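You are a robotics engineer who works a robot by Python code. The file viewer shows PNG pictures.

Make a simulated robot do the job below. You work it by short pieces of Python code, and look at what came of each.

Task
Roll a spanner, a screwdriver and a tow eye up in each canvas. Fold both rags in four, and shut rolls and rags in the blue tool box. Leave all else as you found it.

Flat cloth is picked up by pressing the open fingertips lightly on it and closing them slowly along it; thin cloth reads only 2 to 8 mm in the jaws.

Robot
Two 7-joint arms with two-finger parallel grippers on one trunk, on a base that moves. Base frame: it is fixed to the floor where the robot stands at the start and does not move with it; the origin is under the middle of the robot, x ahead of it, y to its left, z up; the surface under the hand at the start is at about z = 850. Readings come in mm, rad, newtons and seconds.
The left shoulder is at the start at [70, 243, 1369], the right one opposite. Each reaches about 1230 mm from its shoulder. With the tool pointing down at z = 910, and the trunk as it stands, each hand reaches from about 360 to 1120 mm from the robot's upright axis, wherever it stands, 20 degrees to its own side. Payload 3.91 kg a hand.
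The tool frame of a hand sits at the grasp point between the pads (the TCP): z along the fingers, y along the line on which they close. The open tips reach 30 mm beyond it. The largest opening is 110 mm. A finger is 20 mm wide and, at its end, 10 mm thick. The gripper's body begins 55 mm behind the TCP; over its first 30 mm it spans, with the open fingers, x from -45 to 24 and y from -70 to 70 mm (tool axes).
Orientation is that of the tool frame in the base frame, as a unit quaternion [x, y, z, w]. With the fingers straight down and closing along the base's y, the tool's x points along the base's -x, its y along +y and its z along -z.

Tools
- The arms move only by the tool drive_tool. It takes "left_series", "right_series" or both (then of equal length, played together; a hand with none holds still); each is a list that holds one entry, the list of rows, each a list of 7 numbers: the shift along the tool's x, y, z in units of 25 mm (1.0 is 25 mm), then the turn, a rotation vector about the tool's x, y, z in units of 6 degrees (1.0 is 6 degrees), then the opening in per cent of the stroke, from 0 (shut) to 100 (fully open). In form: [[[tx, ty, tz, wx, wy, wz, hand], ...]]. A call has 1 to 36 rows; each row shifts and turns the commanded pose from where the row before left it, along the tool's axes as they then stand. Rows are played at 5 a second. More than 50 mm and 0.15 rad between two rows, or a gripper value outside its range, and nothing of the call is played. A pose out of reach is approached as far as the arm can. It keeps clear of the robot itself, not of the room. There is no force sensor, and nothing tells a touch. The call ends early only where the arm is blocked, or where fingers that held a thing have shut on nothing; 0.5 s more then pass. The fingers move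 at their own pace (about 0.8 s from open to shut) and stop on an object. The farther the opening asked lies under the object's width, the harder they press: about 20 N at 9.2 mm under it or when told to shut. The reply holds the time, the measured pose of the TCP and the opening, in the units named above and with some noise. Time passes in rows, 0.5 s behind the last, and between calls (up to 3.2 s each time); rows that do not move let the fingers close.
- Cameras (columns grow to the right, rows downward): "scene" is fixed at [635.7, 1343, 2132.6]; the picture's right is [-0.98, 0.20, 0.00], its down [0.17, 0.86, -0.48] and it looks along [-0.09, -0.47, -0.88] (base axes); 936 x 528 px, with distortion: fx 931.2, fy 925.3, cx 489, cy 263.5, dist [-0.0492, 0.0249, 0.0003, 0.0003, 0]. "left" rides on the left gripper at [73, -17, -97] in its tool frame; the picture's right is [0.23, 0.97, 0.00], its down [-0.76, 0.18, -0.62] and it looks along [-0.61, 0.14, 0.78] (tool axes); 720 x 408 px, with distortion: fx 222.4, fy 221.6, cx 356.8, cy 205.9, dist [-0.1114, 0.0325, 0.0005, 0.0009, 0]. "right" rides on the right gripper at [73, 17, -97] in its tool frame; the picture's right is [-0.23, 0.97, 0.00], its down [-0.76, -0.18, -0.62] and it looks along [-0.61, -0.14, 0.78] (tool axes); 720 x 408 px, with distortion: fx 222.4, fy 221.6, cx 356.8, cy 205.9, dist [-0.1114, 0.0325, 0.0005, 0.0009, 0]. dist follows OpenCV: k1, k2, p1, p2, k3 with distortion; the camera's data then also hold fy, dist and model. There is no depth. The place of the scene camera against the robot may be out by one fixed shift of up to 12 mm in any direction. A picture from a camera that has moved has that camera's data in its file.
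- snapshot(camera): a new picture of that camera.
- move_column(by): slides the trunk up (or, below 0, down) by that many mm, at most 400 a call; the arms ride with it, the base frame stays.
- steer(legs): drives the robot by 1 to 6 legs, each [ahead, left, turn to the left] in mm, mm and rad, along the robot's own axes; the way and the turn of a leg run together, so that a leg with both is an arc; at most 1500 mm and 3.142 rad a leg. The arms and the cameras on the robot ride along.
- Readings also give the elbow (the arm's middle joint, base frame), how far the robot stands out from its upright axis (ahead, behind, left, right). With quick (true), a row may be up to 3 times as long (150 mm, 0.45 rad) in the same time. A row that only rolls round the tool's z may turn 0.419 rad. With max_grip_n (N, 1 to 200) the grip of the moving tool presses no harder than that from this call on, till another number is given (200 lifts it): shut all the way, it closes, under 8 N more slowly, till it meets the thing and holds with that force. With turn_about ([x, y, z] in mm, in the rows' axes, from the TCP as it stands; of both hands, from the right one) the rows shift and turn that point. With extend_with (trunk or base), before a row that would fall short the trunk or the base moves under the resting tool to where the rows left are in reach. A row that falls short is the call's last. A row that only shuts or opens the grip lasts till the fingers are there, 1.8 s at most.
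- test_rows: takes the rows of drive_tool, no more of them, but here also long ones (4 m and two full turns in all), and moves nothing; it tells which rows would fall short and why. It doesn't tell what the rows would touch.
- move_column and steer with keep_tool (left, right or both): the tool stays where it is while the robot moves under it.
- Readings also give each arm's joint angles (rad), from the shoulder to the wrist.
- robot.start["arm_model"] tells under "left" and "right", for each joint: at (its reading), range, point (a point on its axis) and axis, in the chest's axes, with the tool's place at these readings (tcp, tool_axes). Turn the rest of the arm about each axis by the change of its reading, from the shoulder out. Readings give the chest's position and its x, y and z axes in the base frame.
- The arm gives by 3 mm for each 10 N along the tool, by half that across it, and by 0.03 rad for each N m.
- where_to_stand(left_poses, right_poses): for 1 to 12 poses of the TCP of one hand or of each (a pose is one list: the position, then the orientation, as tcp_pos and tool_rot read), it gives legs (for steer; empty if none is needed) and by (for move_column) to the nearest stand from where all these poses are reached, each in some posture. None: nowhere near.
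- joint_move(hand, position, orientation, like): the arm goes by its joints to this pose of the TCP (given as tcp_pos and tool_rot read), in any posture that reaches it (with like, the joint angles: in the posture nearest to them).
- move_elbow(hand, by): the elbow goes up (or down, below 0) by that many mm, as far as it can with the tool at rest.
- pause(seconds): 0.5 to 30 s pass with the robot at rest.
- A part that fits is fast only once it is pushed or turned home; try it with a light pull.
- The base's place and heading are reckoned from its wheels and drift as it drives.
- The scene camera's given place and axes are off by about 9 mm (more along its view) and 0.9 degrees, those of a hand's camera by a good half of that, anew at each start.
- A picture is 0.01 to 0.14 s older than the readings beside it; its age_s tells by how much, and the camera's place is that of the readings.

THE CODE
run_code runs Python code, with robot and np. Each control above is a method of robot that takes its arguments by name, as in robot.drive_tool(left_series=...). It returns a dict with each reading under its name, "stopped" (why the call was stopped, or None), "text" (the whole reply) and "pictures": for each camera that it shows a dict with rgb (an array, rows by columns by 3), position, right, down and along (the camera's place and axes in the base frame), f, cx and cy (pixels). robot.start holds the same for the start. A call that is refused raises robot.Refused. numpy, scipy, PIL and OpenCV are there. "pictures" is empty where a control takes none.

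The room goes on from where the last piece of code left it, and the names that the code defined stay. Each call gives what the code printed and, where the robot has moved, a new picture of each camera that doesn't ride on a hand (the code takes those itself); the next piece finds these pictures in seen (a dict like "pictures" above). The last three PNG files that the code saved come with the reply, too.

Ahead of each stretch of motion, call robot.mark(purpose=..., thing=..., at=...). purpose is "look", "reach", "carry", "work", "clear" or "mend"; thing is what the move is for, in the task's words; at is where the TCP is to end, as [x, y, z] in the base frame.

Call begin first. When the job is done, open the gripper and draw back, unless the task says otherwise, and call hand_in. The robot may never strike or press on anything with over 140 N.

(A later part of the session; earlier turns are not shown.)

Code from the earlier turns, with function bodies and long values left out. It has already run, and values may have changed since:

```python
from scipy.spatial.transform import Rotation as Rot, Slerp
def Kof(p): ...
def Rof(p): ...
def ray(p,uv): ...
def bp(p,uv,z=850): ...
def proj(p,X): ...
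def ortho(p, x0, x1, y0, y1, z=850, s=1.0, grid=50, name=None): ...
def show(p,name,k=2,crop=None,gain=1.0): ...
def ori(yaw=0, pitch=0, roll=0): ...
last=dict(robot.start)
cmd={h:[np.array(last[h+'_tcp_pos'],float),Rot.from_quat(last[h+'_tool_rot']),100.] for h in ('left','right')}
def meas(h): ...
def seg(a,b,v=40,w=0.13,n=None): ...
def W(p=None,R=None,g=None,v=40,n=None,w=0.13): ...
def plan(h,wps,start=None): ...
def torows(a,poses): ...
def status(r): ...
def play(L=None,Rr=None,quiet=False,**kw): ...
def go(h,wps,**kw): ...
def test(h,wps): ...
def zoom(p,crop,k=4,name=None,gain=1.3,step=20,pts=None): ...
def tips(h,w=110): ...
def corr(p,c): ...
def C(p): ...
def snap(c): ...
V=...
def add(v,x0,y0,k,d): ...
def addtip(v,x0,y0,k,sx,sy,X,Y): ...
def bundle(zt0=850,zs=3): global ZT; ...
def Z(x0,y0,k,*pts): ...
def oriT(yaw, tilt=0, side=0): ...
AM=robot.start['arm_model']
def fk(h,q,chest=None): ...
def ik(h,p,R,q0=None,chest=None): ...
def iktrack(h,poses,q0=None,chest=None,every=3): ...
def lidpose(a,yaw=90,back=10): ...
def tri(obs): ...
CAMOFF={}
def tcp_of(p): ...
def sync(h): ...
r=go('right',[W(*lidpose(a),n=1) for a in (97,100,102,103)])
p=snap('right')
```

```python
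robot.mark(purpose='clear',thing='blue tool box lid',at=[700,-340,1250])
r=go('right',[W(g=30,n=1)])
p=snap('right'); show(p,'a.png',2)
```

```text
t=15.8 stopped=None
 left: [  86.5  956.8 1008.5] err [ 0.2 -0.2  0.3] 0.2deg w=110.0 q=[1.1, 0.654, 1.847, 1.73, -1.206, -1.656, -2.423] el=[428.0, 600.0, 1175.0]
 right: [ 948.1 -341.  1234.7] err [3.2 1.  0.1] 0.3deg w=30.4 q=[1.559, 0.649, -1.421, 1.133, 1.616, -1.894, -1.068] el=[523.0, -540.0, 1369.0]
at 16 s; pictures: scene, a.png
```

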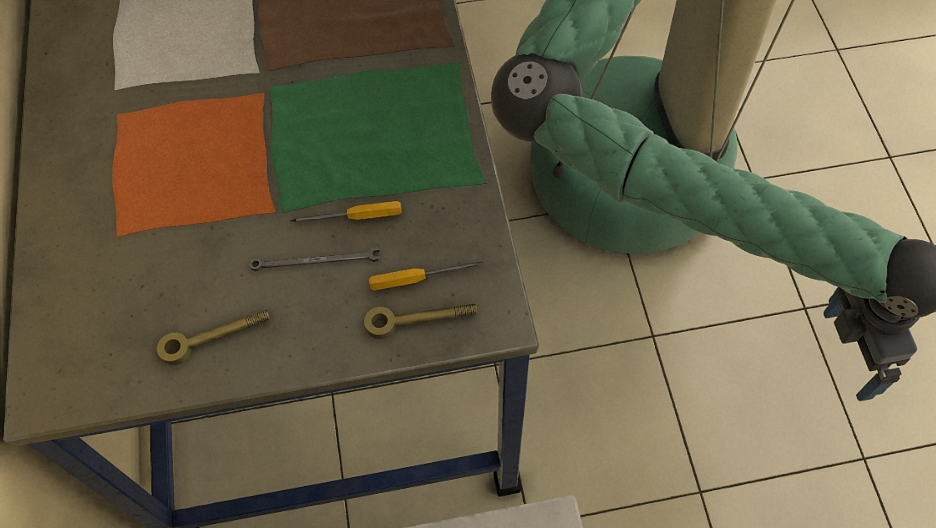

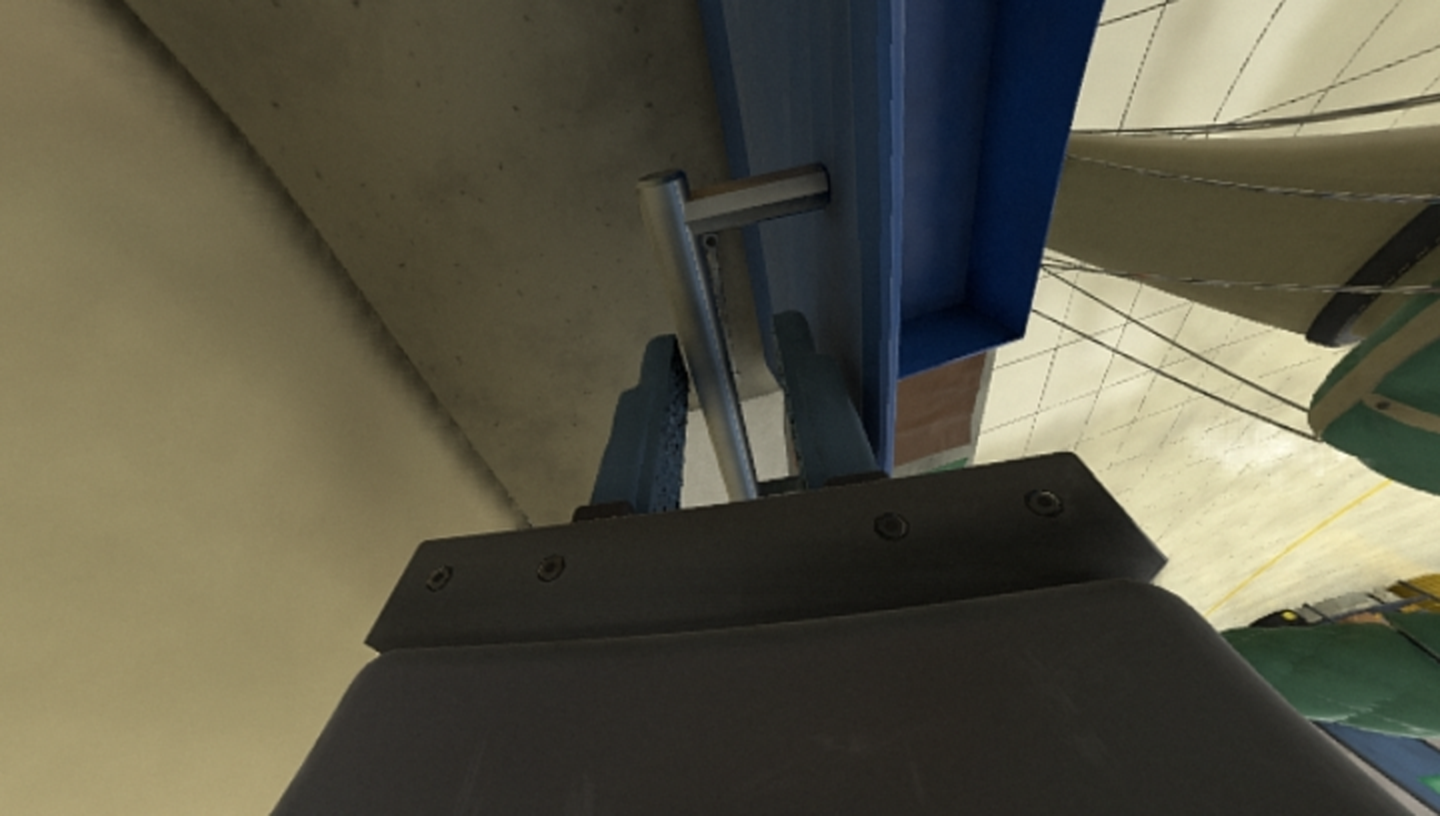

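```python
V['r3']=p
zoom(p,(300,60,440,260),6,'a.png',gain=1.8)
ortho(p,750,1250,-600,100,s=1.8,name='b.png')
print(bp(p,Z(0,0,2,(711,243),(730,370)),856))
P,R=tcp_of(p)
for uv in Z(0,0,2,(663,180)):
    d=R.inv().apply(ray(p,uv)[0]); o=R.inv().apply(p['position']-P); t=(61-o[0])/d[0]; print(o+t*d)
```

```text
[[ 881.9 -268.9  856. ]
 [ 893.9 -104.3  856. ]]
[61.   0.7 -5.5]
at 16 s; pictures: a.png, b.png
```

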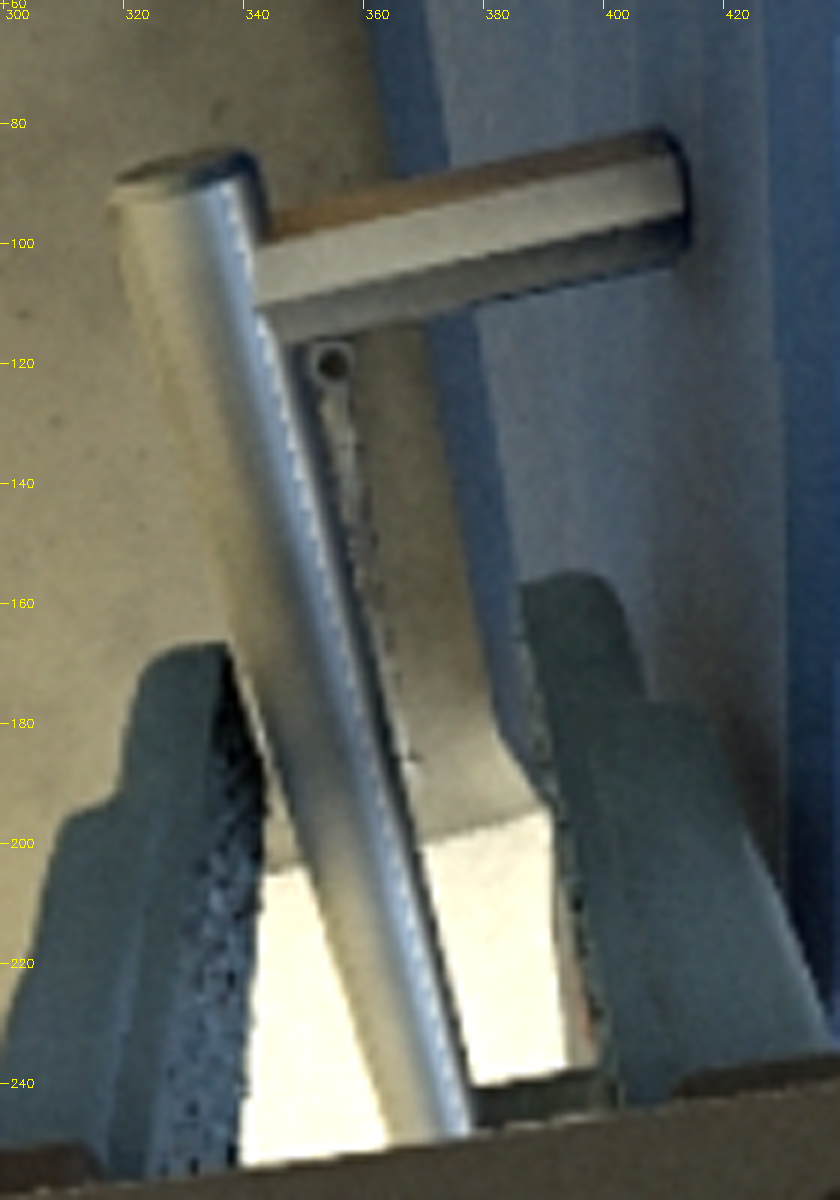

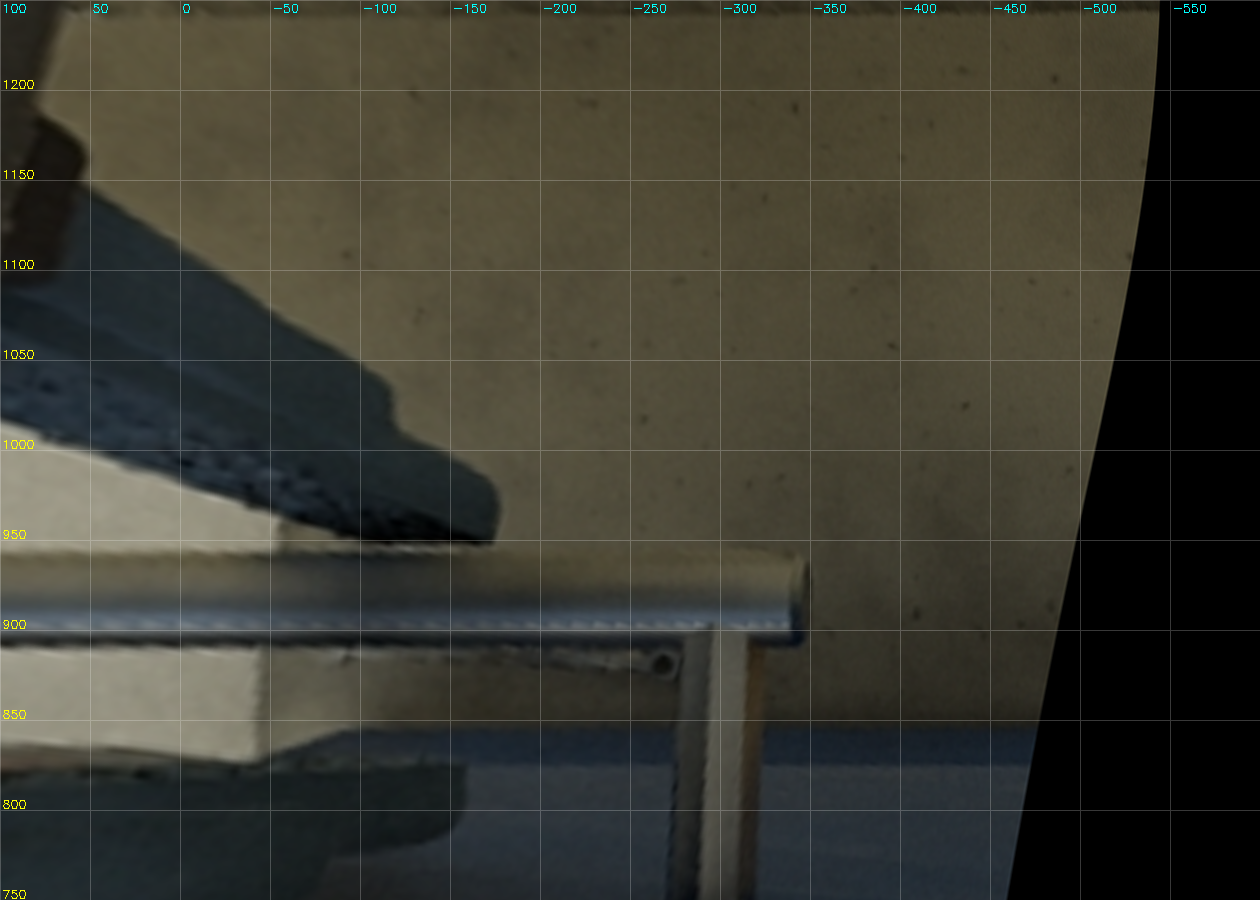

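```python
cmd['right'][0]=meas('right')[0]
LIDOPEN=(cmd['right'][0].copy(),cmd['right'][1])
P0,R_=LIDOPEN
r=go('right',[W(P0-R_.apply([0,0,45]),v=25),W(P0-R_.apply([0,0,100]),g=60)])
V['r4']=p=snap('right')
zoom(p,(240,40,480,300),4,'a.png',gain=1.6)
ortho(p,750,1100,-400,50,z=855,s=3,name='b.png')
```

```text
t=17.0 stopped=None
 left: [  86.4  957.2 1008.2] err [0.1 0.2 0. ] 0.2deg w=110.0 q=[1.103, 0.654, 1.845, 1.733, -1.208, -1.656, -2.424] el=[429.0, 600.0, 1175.0]
 right: [ 972.3 -341.1 1332.8] err [ 0.3 -0.1  1. ] 0.2deg w=60.5 q=[1.758, 0.576, -1.614, 0.977, 1.768, -1.918, -1.145] el=[535.0, -506.0, 1454.0]
at 17 s; pictures: scene, a.png, b.png
```

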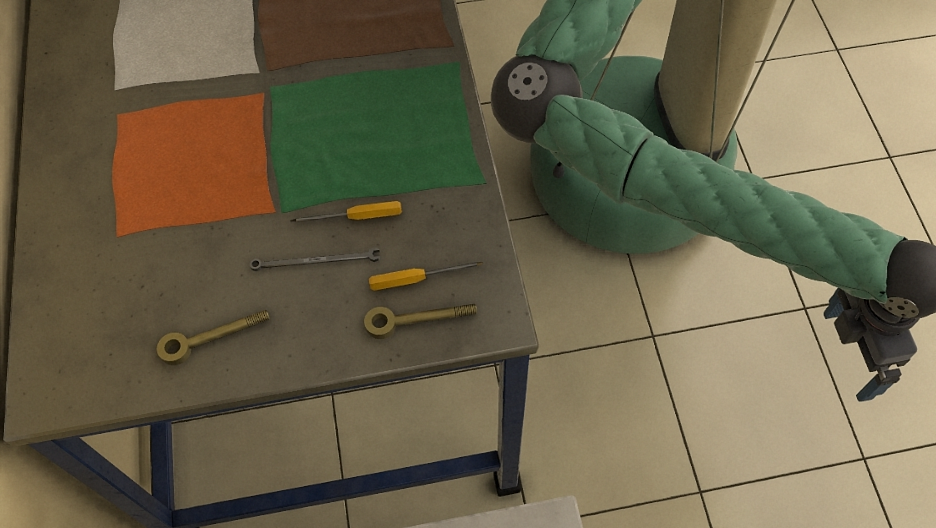

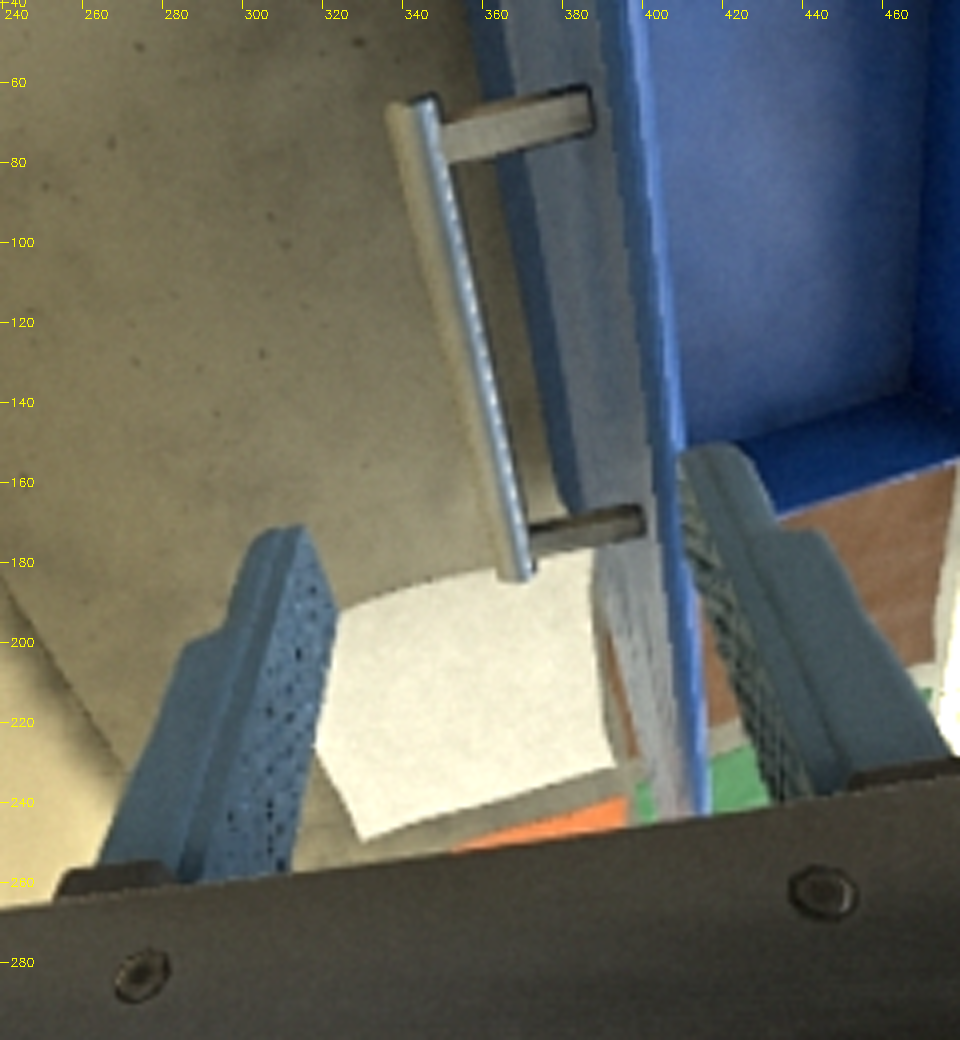

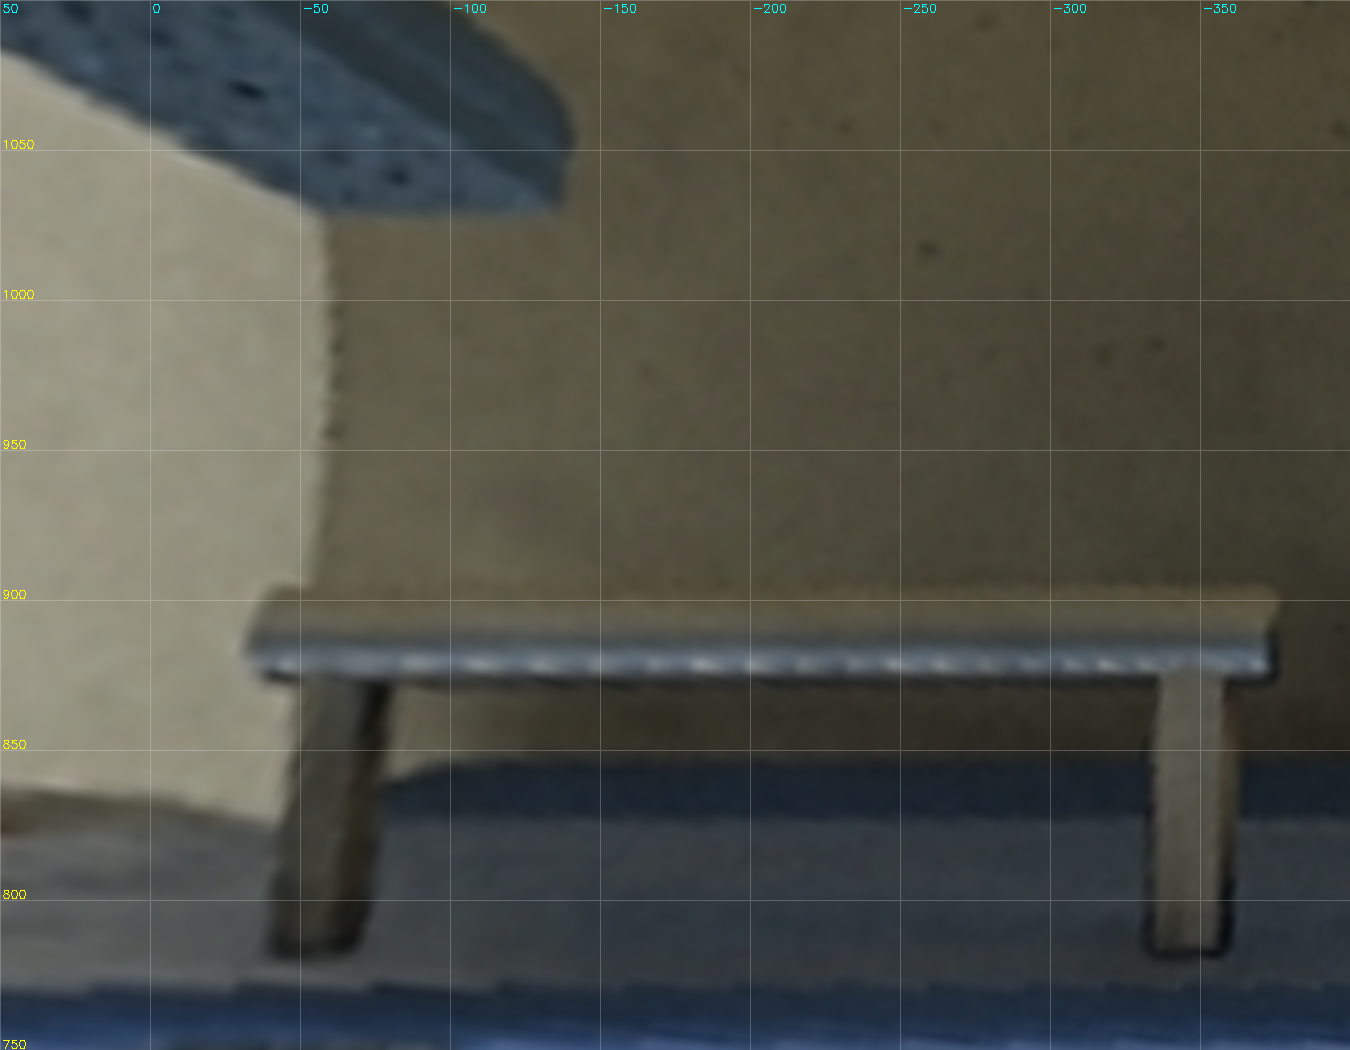

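```python
S=snap('scene')
ortho(S,480,1060,480,800,z=858,s=2.2,name='a.png',grid=20)
q=last['left_joint angles']
cur=cmd['left']
for wps in ([W([770,605,960],ori(0))],[W([610,380,900],ori(90))],[W([610,380,900],ori(0))],[W([610,380,900],ori(-90))]):
    P=plan('left',wps,cur); cur=P[-1]; q=iktrack('left',P,q,every=6); print()
```

```text
[ 120.5  939.4 1005.8] [1.12, 0.58, 1.83, 1.76, -1.21, -1.64, -2.38] 0.0 el [ 456.1  569.  1173.7]
[325.6 833.8 991.3] [1.24, 0.22, 1.75, 1.88, -1.23, -1.58, -2.13] 0.0 el [ 560.7  392.3 1191.2]
[530.7 728.2 976.9] [1.31, -0.08, 1.71, 1.81, -1.28, -1.48, -1.77] 0.0 el [ 593.1  234.7 1221.4]
[735.8 622.6 962.4] [1.34, -0.23, 1.68, 1.55, -1.35, -1.41, -1.35] 0.0 el [ 590.9  151.8 1241.4]
[770. 605. 960.] [1.34, -0.24, 1.67, 1.48, -1.36, -1.4, -1.27] 0.0 el [ 590.5  147.1 1243.1]

[757.7 587.7 955.4] [1.34, -0.28, 1.69, 1.53, -1.35, -1.39, -1.17] 0.0 el [ 586.8  127.7 1244. ]
[683.8 483.8 927.7] [1.6, -0.4, 2.09, 1.8, -1.47, -1.07, -0.57] 0.0 el [ 581.9   58.6 1361.4]
[610. 380. 900.] [1.82, -0.4, 2.49, 2.01, -1.43, -0.74, 0.01] 0.0 el [ 569.5   49.5 1463.9]

[610. 380. 900.] [1.82, -0.4, 2.49, 2.01, -1.43, -0.74, -0.11] 0.0 el [ 569.5   49.5 1463.9]
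[610. 380. 900.] [1.82, -0.4, 2.49, 2.01, -1.43, -0.74, -0.83] 0.0 el [ 569.5   49.5 1463.8]
[610. 380. 900.] [1.82, -0.4, 2.49, 2.01, -1.43, -0.74, -1.56] 0.0 el [ 569.5   49.5 1463.8]

[610. 380. 900.] [1.82, -0.4, 2.49, 2.01, -1.43, -0.74, -1.68] 0.0 el [ 569.5   49.5 1463.8]
[610. 380. 900.] [1.82, -0.4, 2.49, 2.01, -1.43, -0.74, -2.41] 0.0 el [ 569.5   49.5 1463.8]
[610. 380. 900.] [1.83, -0.4, 2.5, 1.98, -1.53, -0.72, -3.0] 17.8 el [ 569.    49.4 1466.4]
at 17 s; pictures: a.png
```

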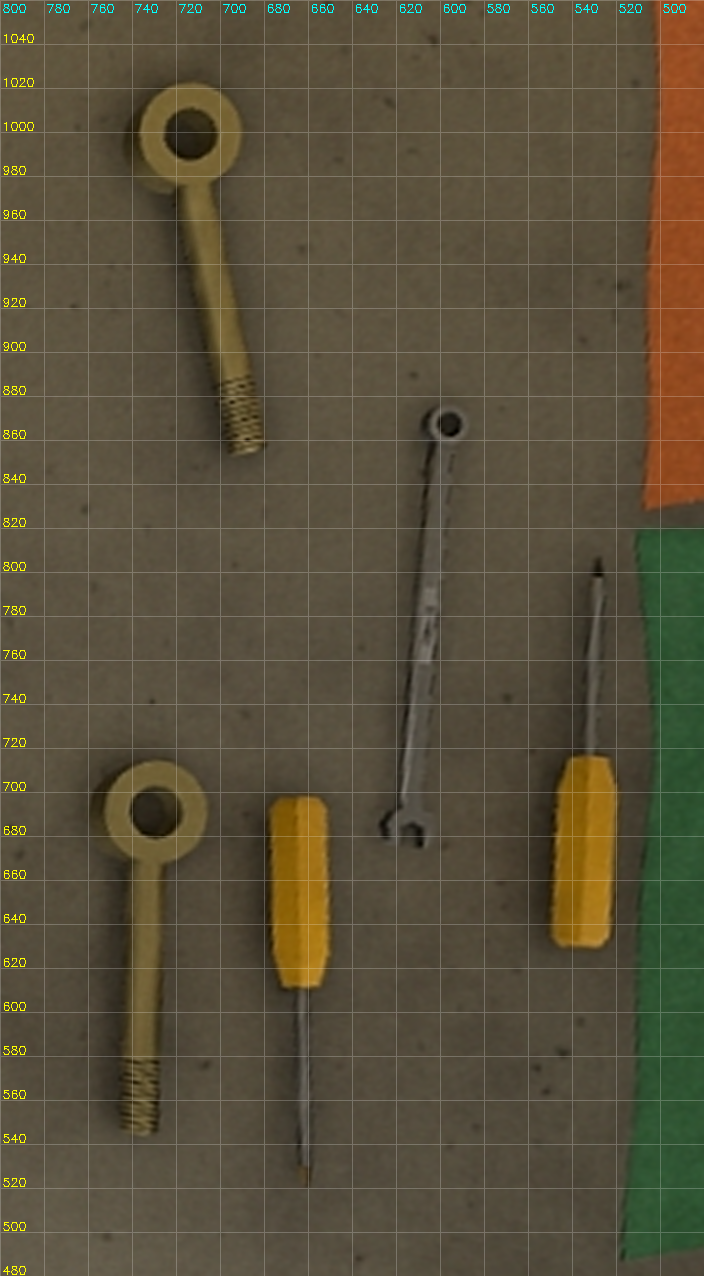

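```python
for tgt in ([740,606,1020],):
  for q0 in ([1.3,1.1,-1.4,1.6,1.2,-1.5,0.5],[1.2,1.3,-1.4,1.6,1.2,-1.5,0.5]):
    qg,e=ik('left',np.array(tgt),ori(-3),q0); print(np.round(qg,2).tolist(),e)
    qa=np.array(last['left_joint angles'])
    for s in np.linspace(0,1,11):
        p,R,pts=fk('left',qa+(qg-qa)*s); print(p,np.round(R.apply([0,0,1]),2).tolist(),'el',pts[3],'wr',pts[5])
```

```text
[1.2, 1.25, -1.39, 1.6, 1.45, -1.4, 0.3] 0.001650018968198731
[  79.   952.5 1013.3] [0.01, 0.0, -1.0] el [ 430.3  598.  1175.6] wr [  77.8  952.3 1203.3]
[ 110.9 1058.2 1208.8] [0.0, 0.44, -0.9] el [ 417.1  622.5 1199.8] wr [ 110.3  974.9 1379.6]
[ 185.4 1097.4 1414.3] [0.07, 0.75, -0.65] el [ 404.3  642.7 1223.1] wr [ 171.3  954.1 1538.3]
[ 301.1 1070.3 1592. ] [0.23, 0.9, -0.37] el [ 392.1  659.4 1244.2] wr [ 257.6  899.3 1662.5]
[ 446.6  991.  1707.6] [0.44, 0.88, -0.17] el [ 379.8  673.3 1262.1] wr [ 362.8  823.4 1739.3]
[ 600.8  883.5 1739.8] [0.65, 0.75, -0.11] el [ 367.   685.3 1276.2] wr [ 476.9  741.1 1761.4]
[ 737.8  774.3 1684.6] [0.79, 0.57, -0.23] el [ 352.8  696.4 1286.5] wr [ 587.4  666.3 1727.6]
[ 832.5  684.9 1556.1] [0.8, 0.39, -0.46] el [ 336.4  707.2 1293.2] wr [ 680.9  610.4 1643.1]
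[ 867.1  627.6 1381.2] [0.65, 0.25, -0.72] el [ 316.9  718.4 1296.9] wr [ 744.2  580.9 1518.4]
[ 834.5  603.7 1192.5] [0.36, 0.12, -0.93] el [ 293.7  729.8 1298.7] wr [ 766.3  580.3 1368.3]
[ 740.  606. 1020.] [-0.0, 0.0, -1.0] el [ 266.4  741.5 1299.7] wr [ 739.9  606.1 1210. ]
[1.17, 1.25, -1.35, 1.6, 1.44, -1.41, 0.3] 0.0015199885568343118
[  79.   952.5 1013.3] [0.01, 0.0, -1.0] el [ 430.3  598.  1175.6] wr [  77.8  952.3 1203.3]
[ 109.9 1057.5 1206.4] [0.0, 0.43, -0.9] el [ 416.5  622.4 1198.6] wr [ 109.5  975.  1377.6]
[ 183.5 1097.5 1409.4] [0.07, 0.75, -0.66] el [ 403.4  642.7 1220.8] wr [ 169.9  955.2 1534.5]
[ 298.5 1072.4 1585. ] [0.22, 0.9, -0.38] el [ 390.8  659.4 1240.9] wr [ 255.9  902.  1657.5]
[ 443.4  995.5 1699.7] [0.43, 0.88, -0.18] el [ 378.3  673.3 1258. ] wr [ 360.8  827.9 1733.9]
[ 597.2  890.1 1732.3] [0.64, 0.75, -0.13] el [ 365.3  685.4 1271.6] wr [ 474.6  746.9 1756.2]
[ 734.1  781.8 1678.5] [0.78, 0.57, -0.24] el [ 351.1  696.5 1281.5] wr [ 585.1  672.7 1723.3]
[ 829.2  691.9 1552. ] [0.79, 0.4, -0.46] el [ 334.7  707.3 1287.9] wr [ 678.7  616.4 1640.1]
[ 864.5  632.7 1379. ] [0.64, 0.25, -0.72] el [ 315.3  718.3 1291.7] wr [ 742.3  585.5 1516.7]
[ 833.1  606.3 1191.7] [0.36, 0.12, -0.93] el [ 292.4  729.7 1293.6] wr [ 765.1  582.7 1367.6]
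[ 740.  606. 1020.] [0.0, 0.0, -1.0] el [ 265.4  741.2 1294.8] wr [ 739.9  606.1 1210. ]
at 17 s; pictures: none, as the robot has not moved
```

```python
wps=[W([880,-330,1350],oriT(90,-5),v=48),W([760,-300,1290],oriT(90,0,8),v=48),W([640,-250,1150],oriT(90,0,15),g=45,v=48)]
r=go('right',wps)
V['r5']=p=snap('right'); show(p,'a.png',2)
robot.mark(purpose='reach',thing='spanner',at=[772,607,880])
try:
    r=robot.joint_move(hand='left',position=[750,607,1010],orientation=ori(-4).as_quat().tolist(),like=[1.2,1.25,-1.39,1.6,1.45,-1.4,0.3])
    last.update(r); cmd['left'][0]=np.array([750,607,1010.]); cmd['left'][1]=ori(-4); status(r)
    V['l1']=p=snap('left'); show(p,'b.png',2)
except robot.Refused as e: print('refused',e)
```

```text
t=19.9 stopped=None
 left: [  86.3  956.8 1008.4] err [ 0.  -0.2  0.2] 0.2deg w=110.0 q=[1.101, 0.653, 1.841, 1.73, -1.21, -1.658, -2.417] el=[429.0, 599.0, 1173.0]
 right: [ 639.3 -250.4 1150.4] err [-0.7 -0.4  0.4] 0.3deg w=45.4 q=[1.543, 1.112, -1.597, 2.142, 1.67, -1.306, -0.56] el=[342.0, -711.0, 1358.0]
refused it found no way there; nothing moved
at 20 s; pictures: scene, a.png
```

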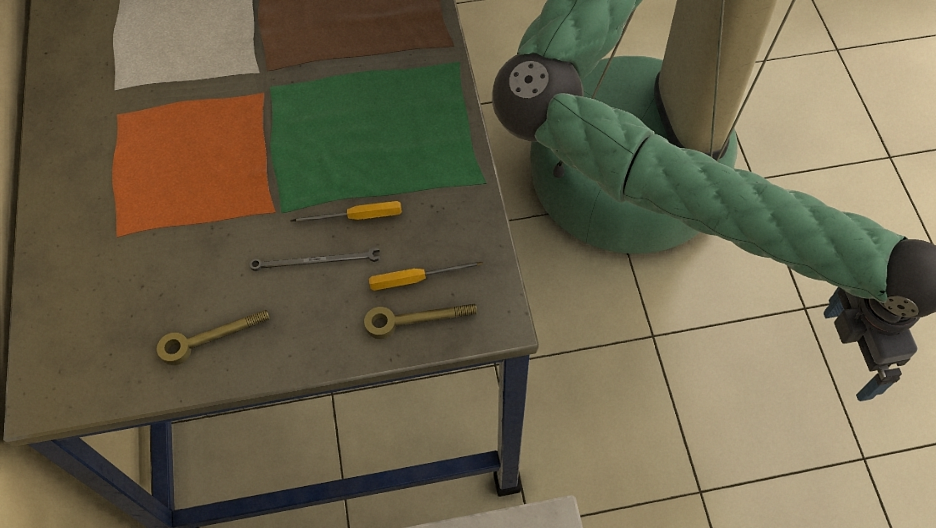

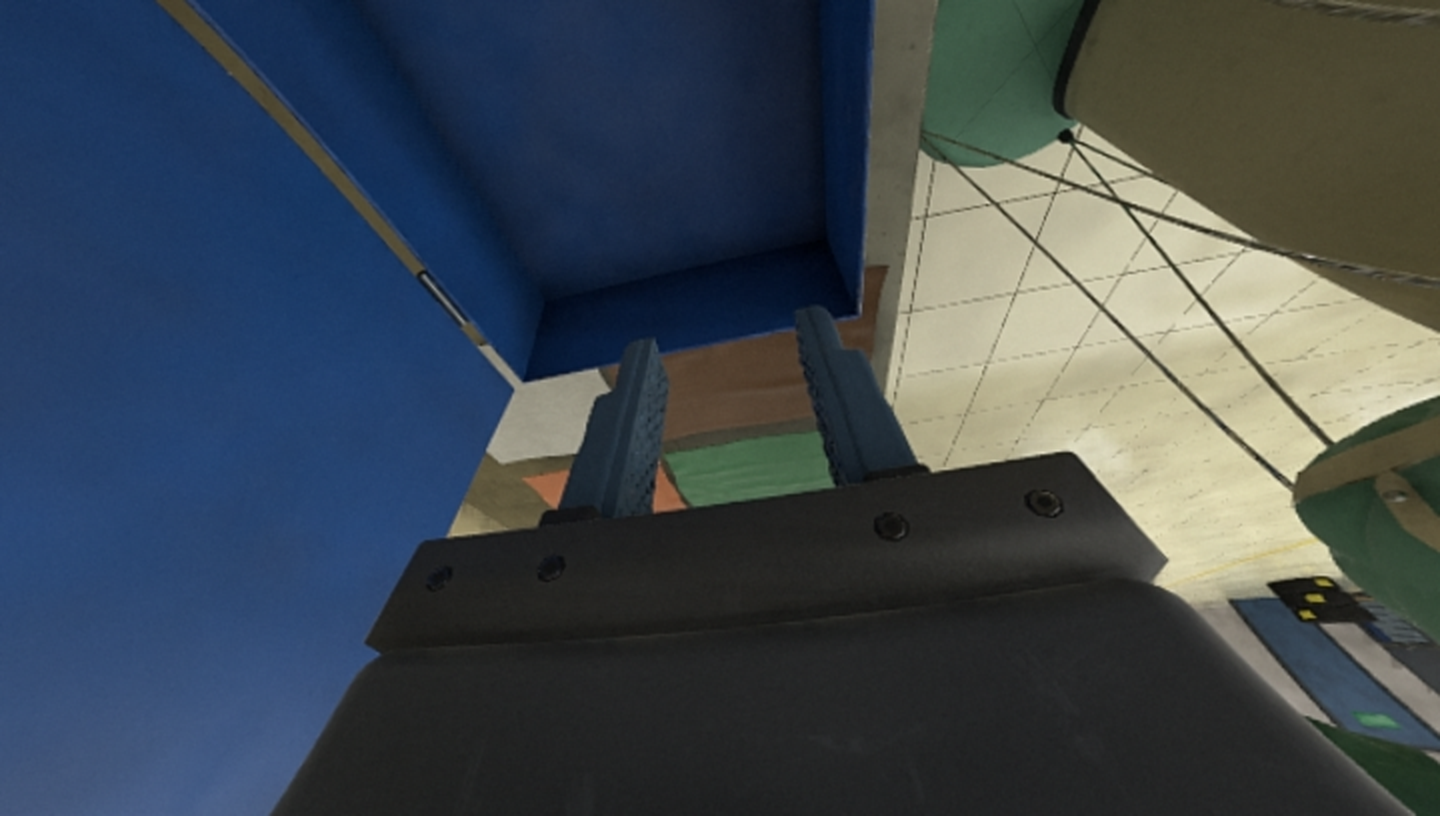

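```python
from scipy.optimize import minimize
qa=np.array(last['left_joint angles']); PG=np.array([750,607,1010.]); qg,_=ik('left',PG,ori(-4),[1.2,1.25,-1.39,1.6,1.45,-1.4,0.3])
def leg(q0,q1,n=9):
    F=[fk('left',q0+(q1-q0)*s) for s in np.linspace(0,1,n)]
    P=np.array([f[0] for f in F]); a,b=P[0],P[-1]; u=(b-a)/np.linalg.norm(b-a)
    t=np.clip((P-a)@u,0,np.linalg.norm(b-a)); dev=np.linalg.norm(P-a-t[:,None]*u,axis=1).max()
    return dev,min(a[2],b[2])-P[:,2].min(),np.linalg.norm(np.diff(P,axis=0),axis=1).sum(),F
rg=np.array(AM['left']['range'])
def cost(qm):
    d1,s1,l1,F1=leg(qa,qm); d2,s2,l2,F2=leg(qm,qg)
    low=min(f[0][2] for f in F1+F2)
    return l1+l2+10*(max(0,d1-150)+max(0,d2-150)+max(0,s1-25)+max(0,s2-25)+max(0,990-low))+30*(np.abs(qm-qa).max()+np.abs(qm-qg).max())
best=None
for q0 in ([1.0,0.9,0.2,0.4,0.1,-1.5,-1.0],[0.6,0.9,0.2,1.0,0.1,-1.8,-1.0]):
    s=minimize(cost,q0,method='Powell',bounds=list(zip(rg[:,0]+.15,rg[:,1]-.1)),options=dict(maxfev=1500))
    print(s.fun,np.round(s.x,2).tolist())
    if best is None or s.fun<best.fun: best=s
qm=best.x
for a,b in ((qa,qm),(qm,qg)):
    d,s,l,F=leg(a,b); print(d,s,l)
    for p,R,pts in F: print(p,np.round(R.apply([0,0,1]),2).tolist(),'el',pts[3],'wr',pts[5])
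```

```text
1937.8035937796913 [1.76, 0.86, 0.2, 0.4, 0.1, -1.86, -1.33]
2090.1818690249565 [1.39, 0.6, 0.2, 0.81, -0.48, -1.86, -1.66]
159.29036248482413 0.0 924.4034851832538
[  77.9  952.2 1014.5] [0.0, 0.0, -1.0] el [ 427.7  595.9 1175.1] wr [  77.   951.9 1204.5]
[ 189.2 1054.6 1108.2] [0.14, 0.18, -0.97] el [ 435.7  607.3 1216.1] wr [ 163.2 1020.1 1293.3]
[ 305.2 1116.9 1214.1] [0.28, 0.29, -0.92] el [ 440.   617.3 1256.9] wr [ 252.3 1062.3 1388.3]
[ 417.5 1141.1 1317.3] [0.41, 0.32, -0.86] el [ 440.9  625.8 1296.9] wr [ 340.3 1080.7 1480.1]
[ 519.2 1134.9 1405.3] [0.5, 0.29, -0.82] el [ 438.6  633.1 1335.6] wr [ 423.7 1080.2 1560.2]
[ 605.2 1108.8 1469.8] [0.56, 0.22, -0.8] el [ 433.2  639.3 1372.5] wr [ 499.6 1067.9 1622.4]
[ 672.  1074.1 1507.4] [0.56, 0.12, -0.82] el [ 425.   644.6 1407.2] wr [ 565.  1051.6 1662.8]
[ 717.4 1040.4 1519.5] [0.53, 0.01, -0.85] el [ 414.5  649.2 1439.4] wr [ 616.8 1038.3 1680.7]
[ 740.3 1014.3 1510.2] [0.47, -0.1, -0.88] el [ 401.8  653.5 1468.7] wr [ 651.8 1033.7 1677.3]
150.00000000904913 0.0 823.4166244105697
[ 740.3 1014.3 1510.2] [0.47, -0.1, -0.88] el [ 401.8  653.5 1468.7] wr [ 651.8 1033.7 1677.3]
[ 734.2 1029.  1537.9] [0.49, 0.07, -0.87] el [ 394.8  664.1 1444.2] wr [ 641.1 1014.9 1702.9]
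[ 750.8 1013.9 1557.3] [0.5, 0.21, -0.84] el [ 386.   674.5 1419.7] wr [ 655.9  973.4 1716.9]
[ 786.8  972.3 1552.4] [0.5, 0.3, -0.81] el [ 374.8  684.6 1395.4] wr [ 691.4  915.7 1706.7]
[ 831.1  910.3 1510.2] [0.49, 0.32, -0.81] el [ 360.9  694.7 1371.7] wr [ 737.2  848.9 1663.6]
[ 866.6  835.7 1425.3] [0.46, 0.29, -0.84] el [ 344.1  704.7 1349. ] wr [ 779.3  780.  1584.6]
[ 874.3  756.5 1302.4] [0.37, 0.22, -0.9] el [ 324.2  714.7 1328. ] wr [ 803.1  714.5 1473.6]
[ 838.1  679.  1156.5] [0.22, 0.12, -0.97] el [ 301.   724.6 1309.4] wr [ 796.   656.3 1340.4]
[ 750.  607. 1010.] [0.0, 0.0, -1.0] el [ 274.9  734.2 1294. ] wr [ 749.9  607.1 1200. ]
at 20 s; pictures: none, as the robot has not moved
```

```python
def cost(qm):
    d1,s1,l1,F1=leg(qa,qm); d2,s2,l2,F2=leg(qm,qg)
    low=min(f[0][2] for f in F1+F2)
    return l1+l2+10*(max(0,d1-175)+max(0,d2-175)+max(0,s1-30)+max(0,s2-30)+max(0,980-low))+30*(np.abs(qm-qa).max()+np.abs(qm-qg).max())
rng=np.random.default_rng(0); res=[]
for i in range(8):
    q0=np.array([1.2,0.9,0.2,0.3,0.1,-1.5,-1.0])+rng.normal(size=7)*[.2,.2,.5,.1,.5,.2,.3]
    q0=np.clip(q0,rg[:,0]+.15,rg[:,1]-.1)
    s=minimize(cost,q0,method='SLSQP',bounds=list(zip(rg[:,0]+.15,rg[:,1]-.1)),options=dict(maxiter=60))
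    res.append((s.fun,s.x)); print(round(s.fun),np.round(s.x,2).tolist())
qm=min(res,key=lambda t:t[0])[1]
for a,b in ((qa,qm),(qm,qg)):
    d,s,l,F=leg(a,b); print(d,s,l)
    for p,R,pts in F: print(p,np.round(R.apply([0,0,1]),2).tolist(),'el',pts[3],'wr',pts[5])
```

```text
1468 [-0.34, 1.26, 1.34, 0.49, 1.34, -1.86, -1.86]
1646 [1.14, 0.81, -0.25, 0.25, -1.31, -1.86, -0.38]
1636 [1.16, 0.74, -0.05, 0.39, -1.35, -1.86, -0.62]
1649 [1.23, 0.78, -0.27, 0.28, -1.18, -1.86, -0.5]
1637 [1.08, 0.68, 0.07, 0.58, -1.49, -1.86, -1.47]
1359 [-0.66, 0.87, 1.38, 1.24, 1.66, -1.86, -2.19]
1359 [-0.66, 0.87, 1.38, 1.24, 1.66, -1.86, -1.74]
1629 [1.1, 0.79, -0.1, 0.45, -1.38, -1.86, -2.56]
121.40502047833415 0.0 401.305972390533
[  77.9  952.2 1014.5] [0.0, 0.0, -1.0] el [ 427.7  595.9 1175.1] wr [  77.   951.9 1204.5]
[  66.5 1029.5 1047. ] [0.04, 0.26, -0.96] el [ 370.6  607.3 1109.5] wr [  59.   980.  1230.3]
[  77.4 1089.2 1085.8] [0.13, 0.44, -0.89] el [ 302.4  618.3 1059.3] wr [  52.9 1005.8 1254.7]
[ 107.  1125.9 1117.8] [0.27, 0.51, -0.82] el [ 226.9  628.9 1026.1] wr [  56.6 1029.4 1273.5]
[ 145.4 1138.6 1134.4] [0.41, 0.46, -0.78] el [ 148.3  639.  1010.7] wr [  66.6 1050.8 1283.4]
[ 180.4 1129.8 1134. ] [0.54, 0.31, -0.78] el [  70.6  648.7 1012.8] wr [  78.4 1070.2 1282.8]
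[ 201.9 1105.5 1121.4] [0.6, 0.09, -0.79] el [  -2.4  658.  1031.2] wr [  87.4 1087.6 1272. ]
[ 205.  1073.2 1105.5] [0.61, -0.16, -0.78] el [ -67.5  666.8 1064. ] wr [  89.  1103.2 1252.9]
[ 190.7 1041.  1094.8] [0.58, -0.4, -0.71] el [-122.   675.3 1108.6] wr [  80.  1117.1 1229.3]
81.91194975632371 0.0 787.9130341169298
[ 190.7 1041.  1094.8] [0.58, -0.4, -0.71] el [-122.   675.3 1108.6] wr [  80.  1117.1 1229.3]
[ 355.9  976.6 1038.4] [0.48, -0.51, -0.72] el [ -39.9  686.3 1081.6] wr [ 264.4 1072.8 1174.3]
[ 500.6  892.  1015.7] [0.37, -0.56, -0.74] el [  40.7  694.6 1075.6] wr [ 430.5  997.9 1157. ]
[ 614.5  800.5 1014.5] [0.26, -0.55, -0.79] el [ 114.4  701.  1088.3] wr [ 564.9  905.3 1165.1]
[ 694.4  715.7 1022.2] [0.17, -0.49, -0.85] el [ 176.8  706.6 1116.3] wr [ 662.   809.4 1184.3]
[ 743.   648.8 1029. ] [0.1, -0.39, -0.91] el [ 225.   712.2 1155.3] wr [ 723.2  723.6 1202.5]
[ 765.4  607.3 1029.6] [0.06, -0.27, -0.96] el [ 257.4  718.5 1200.8] wr [ 754.2  658.2 1212.4]
[ 766.7  594.1 1023. ] [0.03, -0.13, -0.99] el [ 273.7  725.8 1248.4] wr [ 761.4  619.1 1211.3]
[ 750.  607. 1010.] [0.0, 0.0, -1.0] el [ 274.9  734.2 1294. ] wr [ 749.9  607.1 1200. ]
at 20 s; pictures: none, as the robot has not moved
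```

```python
qm=np.array([-0.66,0.87,1.38,1.24,1.66,-1.82,-1.8]); pm,Rm,_=fk('left',qm)
def jm(h,p,R,like):
    r=robot.joint_move(hand=h,position=[float(v) for v in p],orientation=R.as_quat().tolist(),like=[float(v) for v in like])
    last.update(r); cmd[h][0]=np.array(p,float); cmd[h][1]=R; status(r); return r
try:
    jm('left',pm,Rm,qm)
    jm('left',PG,ori(-4),qg)
    V['l1']=p=snap('left'); show(p,'b.png',2)
except robot.Refused as e: print('refused',e)
```

```text
t=28.5 stopped=None
 left: [ 193.8 1047.3 1096.5] err [-0.7 -0.1  0.3] 0.1deg w=110.0 q=[-0.812, 0.874, 1.368, 1.267, 1.791, -1.724, -1.808] el=[-157.0, 680.0, 1144.0]
 right: [ 639.3 -250.5 1150.5] err [-0.7 -0.5  0.5] 0.3deg w=45.4 q=[1.538, 1.108, -1.599, 2.131, 1.67, -1.3, -0.567] el=[344.0, -710.0, 1358.9]
t=36.3 stopped=None
 left: [ 750.1  606.6 1010.2] err [ 0.1 -0.4  0.2] 0.4deg w=110.0 q=[1.155, 1.239, -1.339, 1.597, 1.435, -1.405, 0.281] el=[266.0, 742.0, 1291.0]
 right: [ 639.4 -250.3 1150.6] err [-0.6 -0.3  0.6] 0.3deg w=45.4 q=[1.543, 1.114, -1.597, 2.145, 1.669, -1.304, -0.557] el=[342.0, -711.0, 1359.0]
at 36 s; pictures: scene, b.png
```

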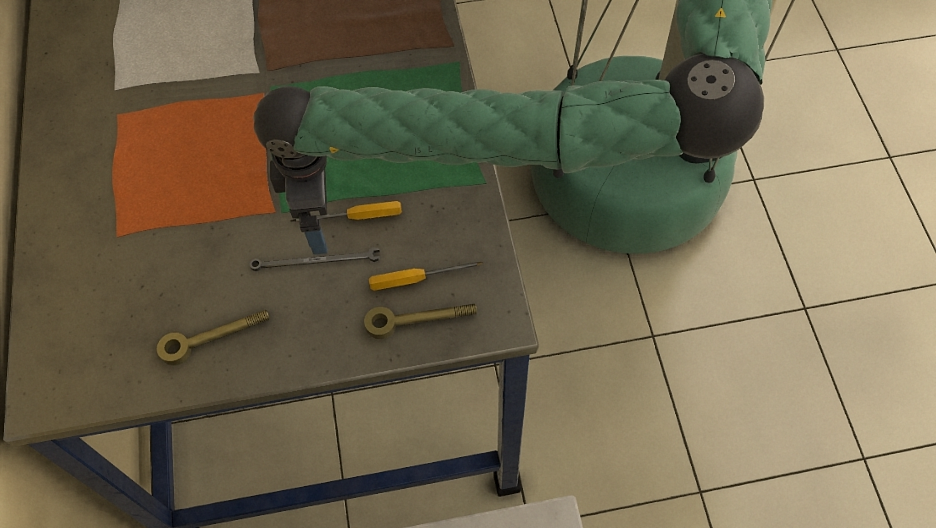

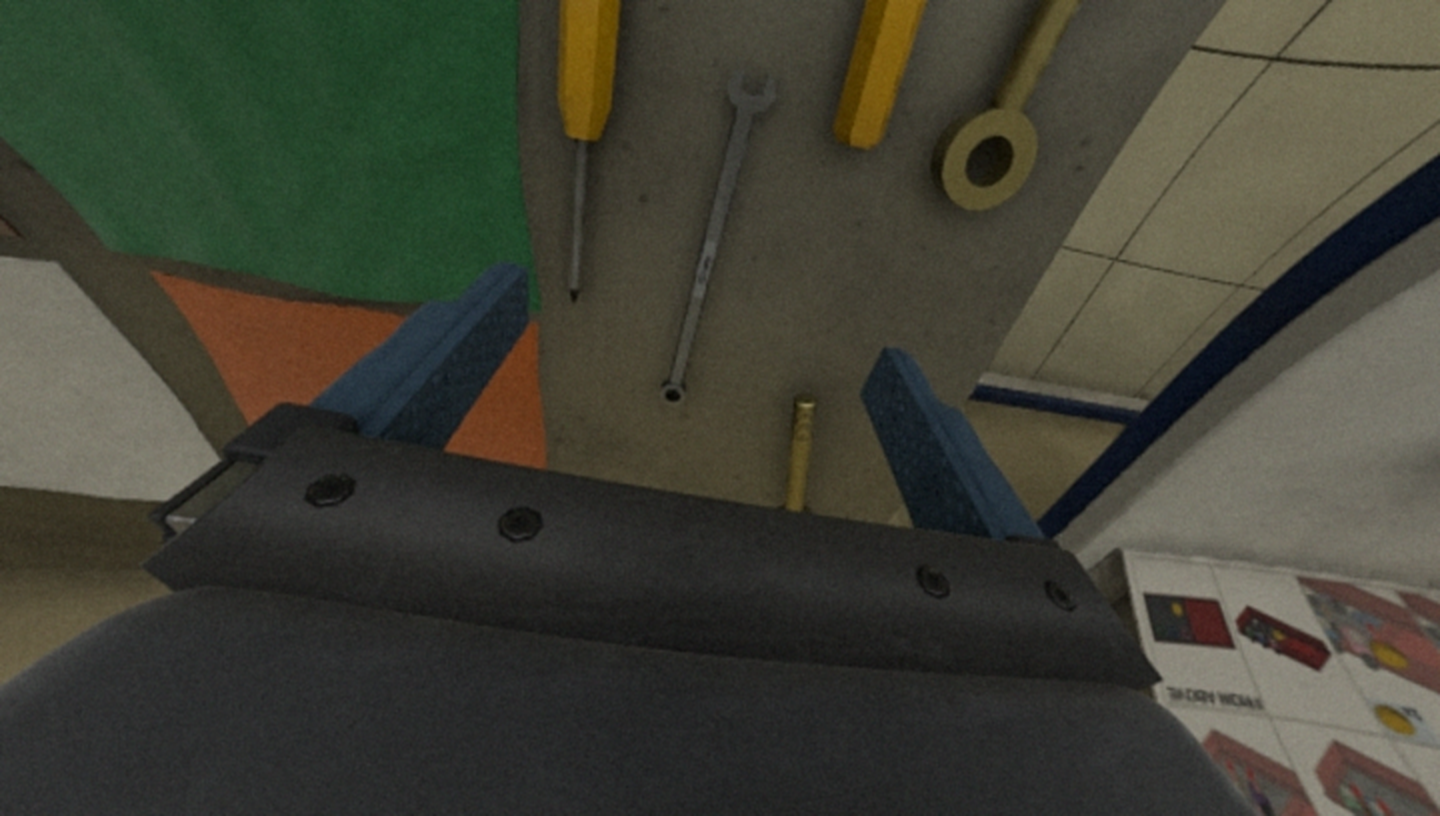

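```python
zoom(V['l1'],(0,0,360,240),4,'a.png',gain=1.8)
zoom(V['l1'],(270,0,600,240),4,'b.png',gain=1.8)
zoom(C(V['s0']),(230,190,530,370),5,'c.png',gain=1.5)
```

```text
at 36 s; pictures: a.png, b.png, c.png
```

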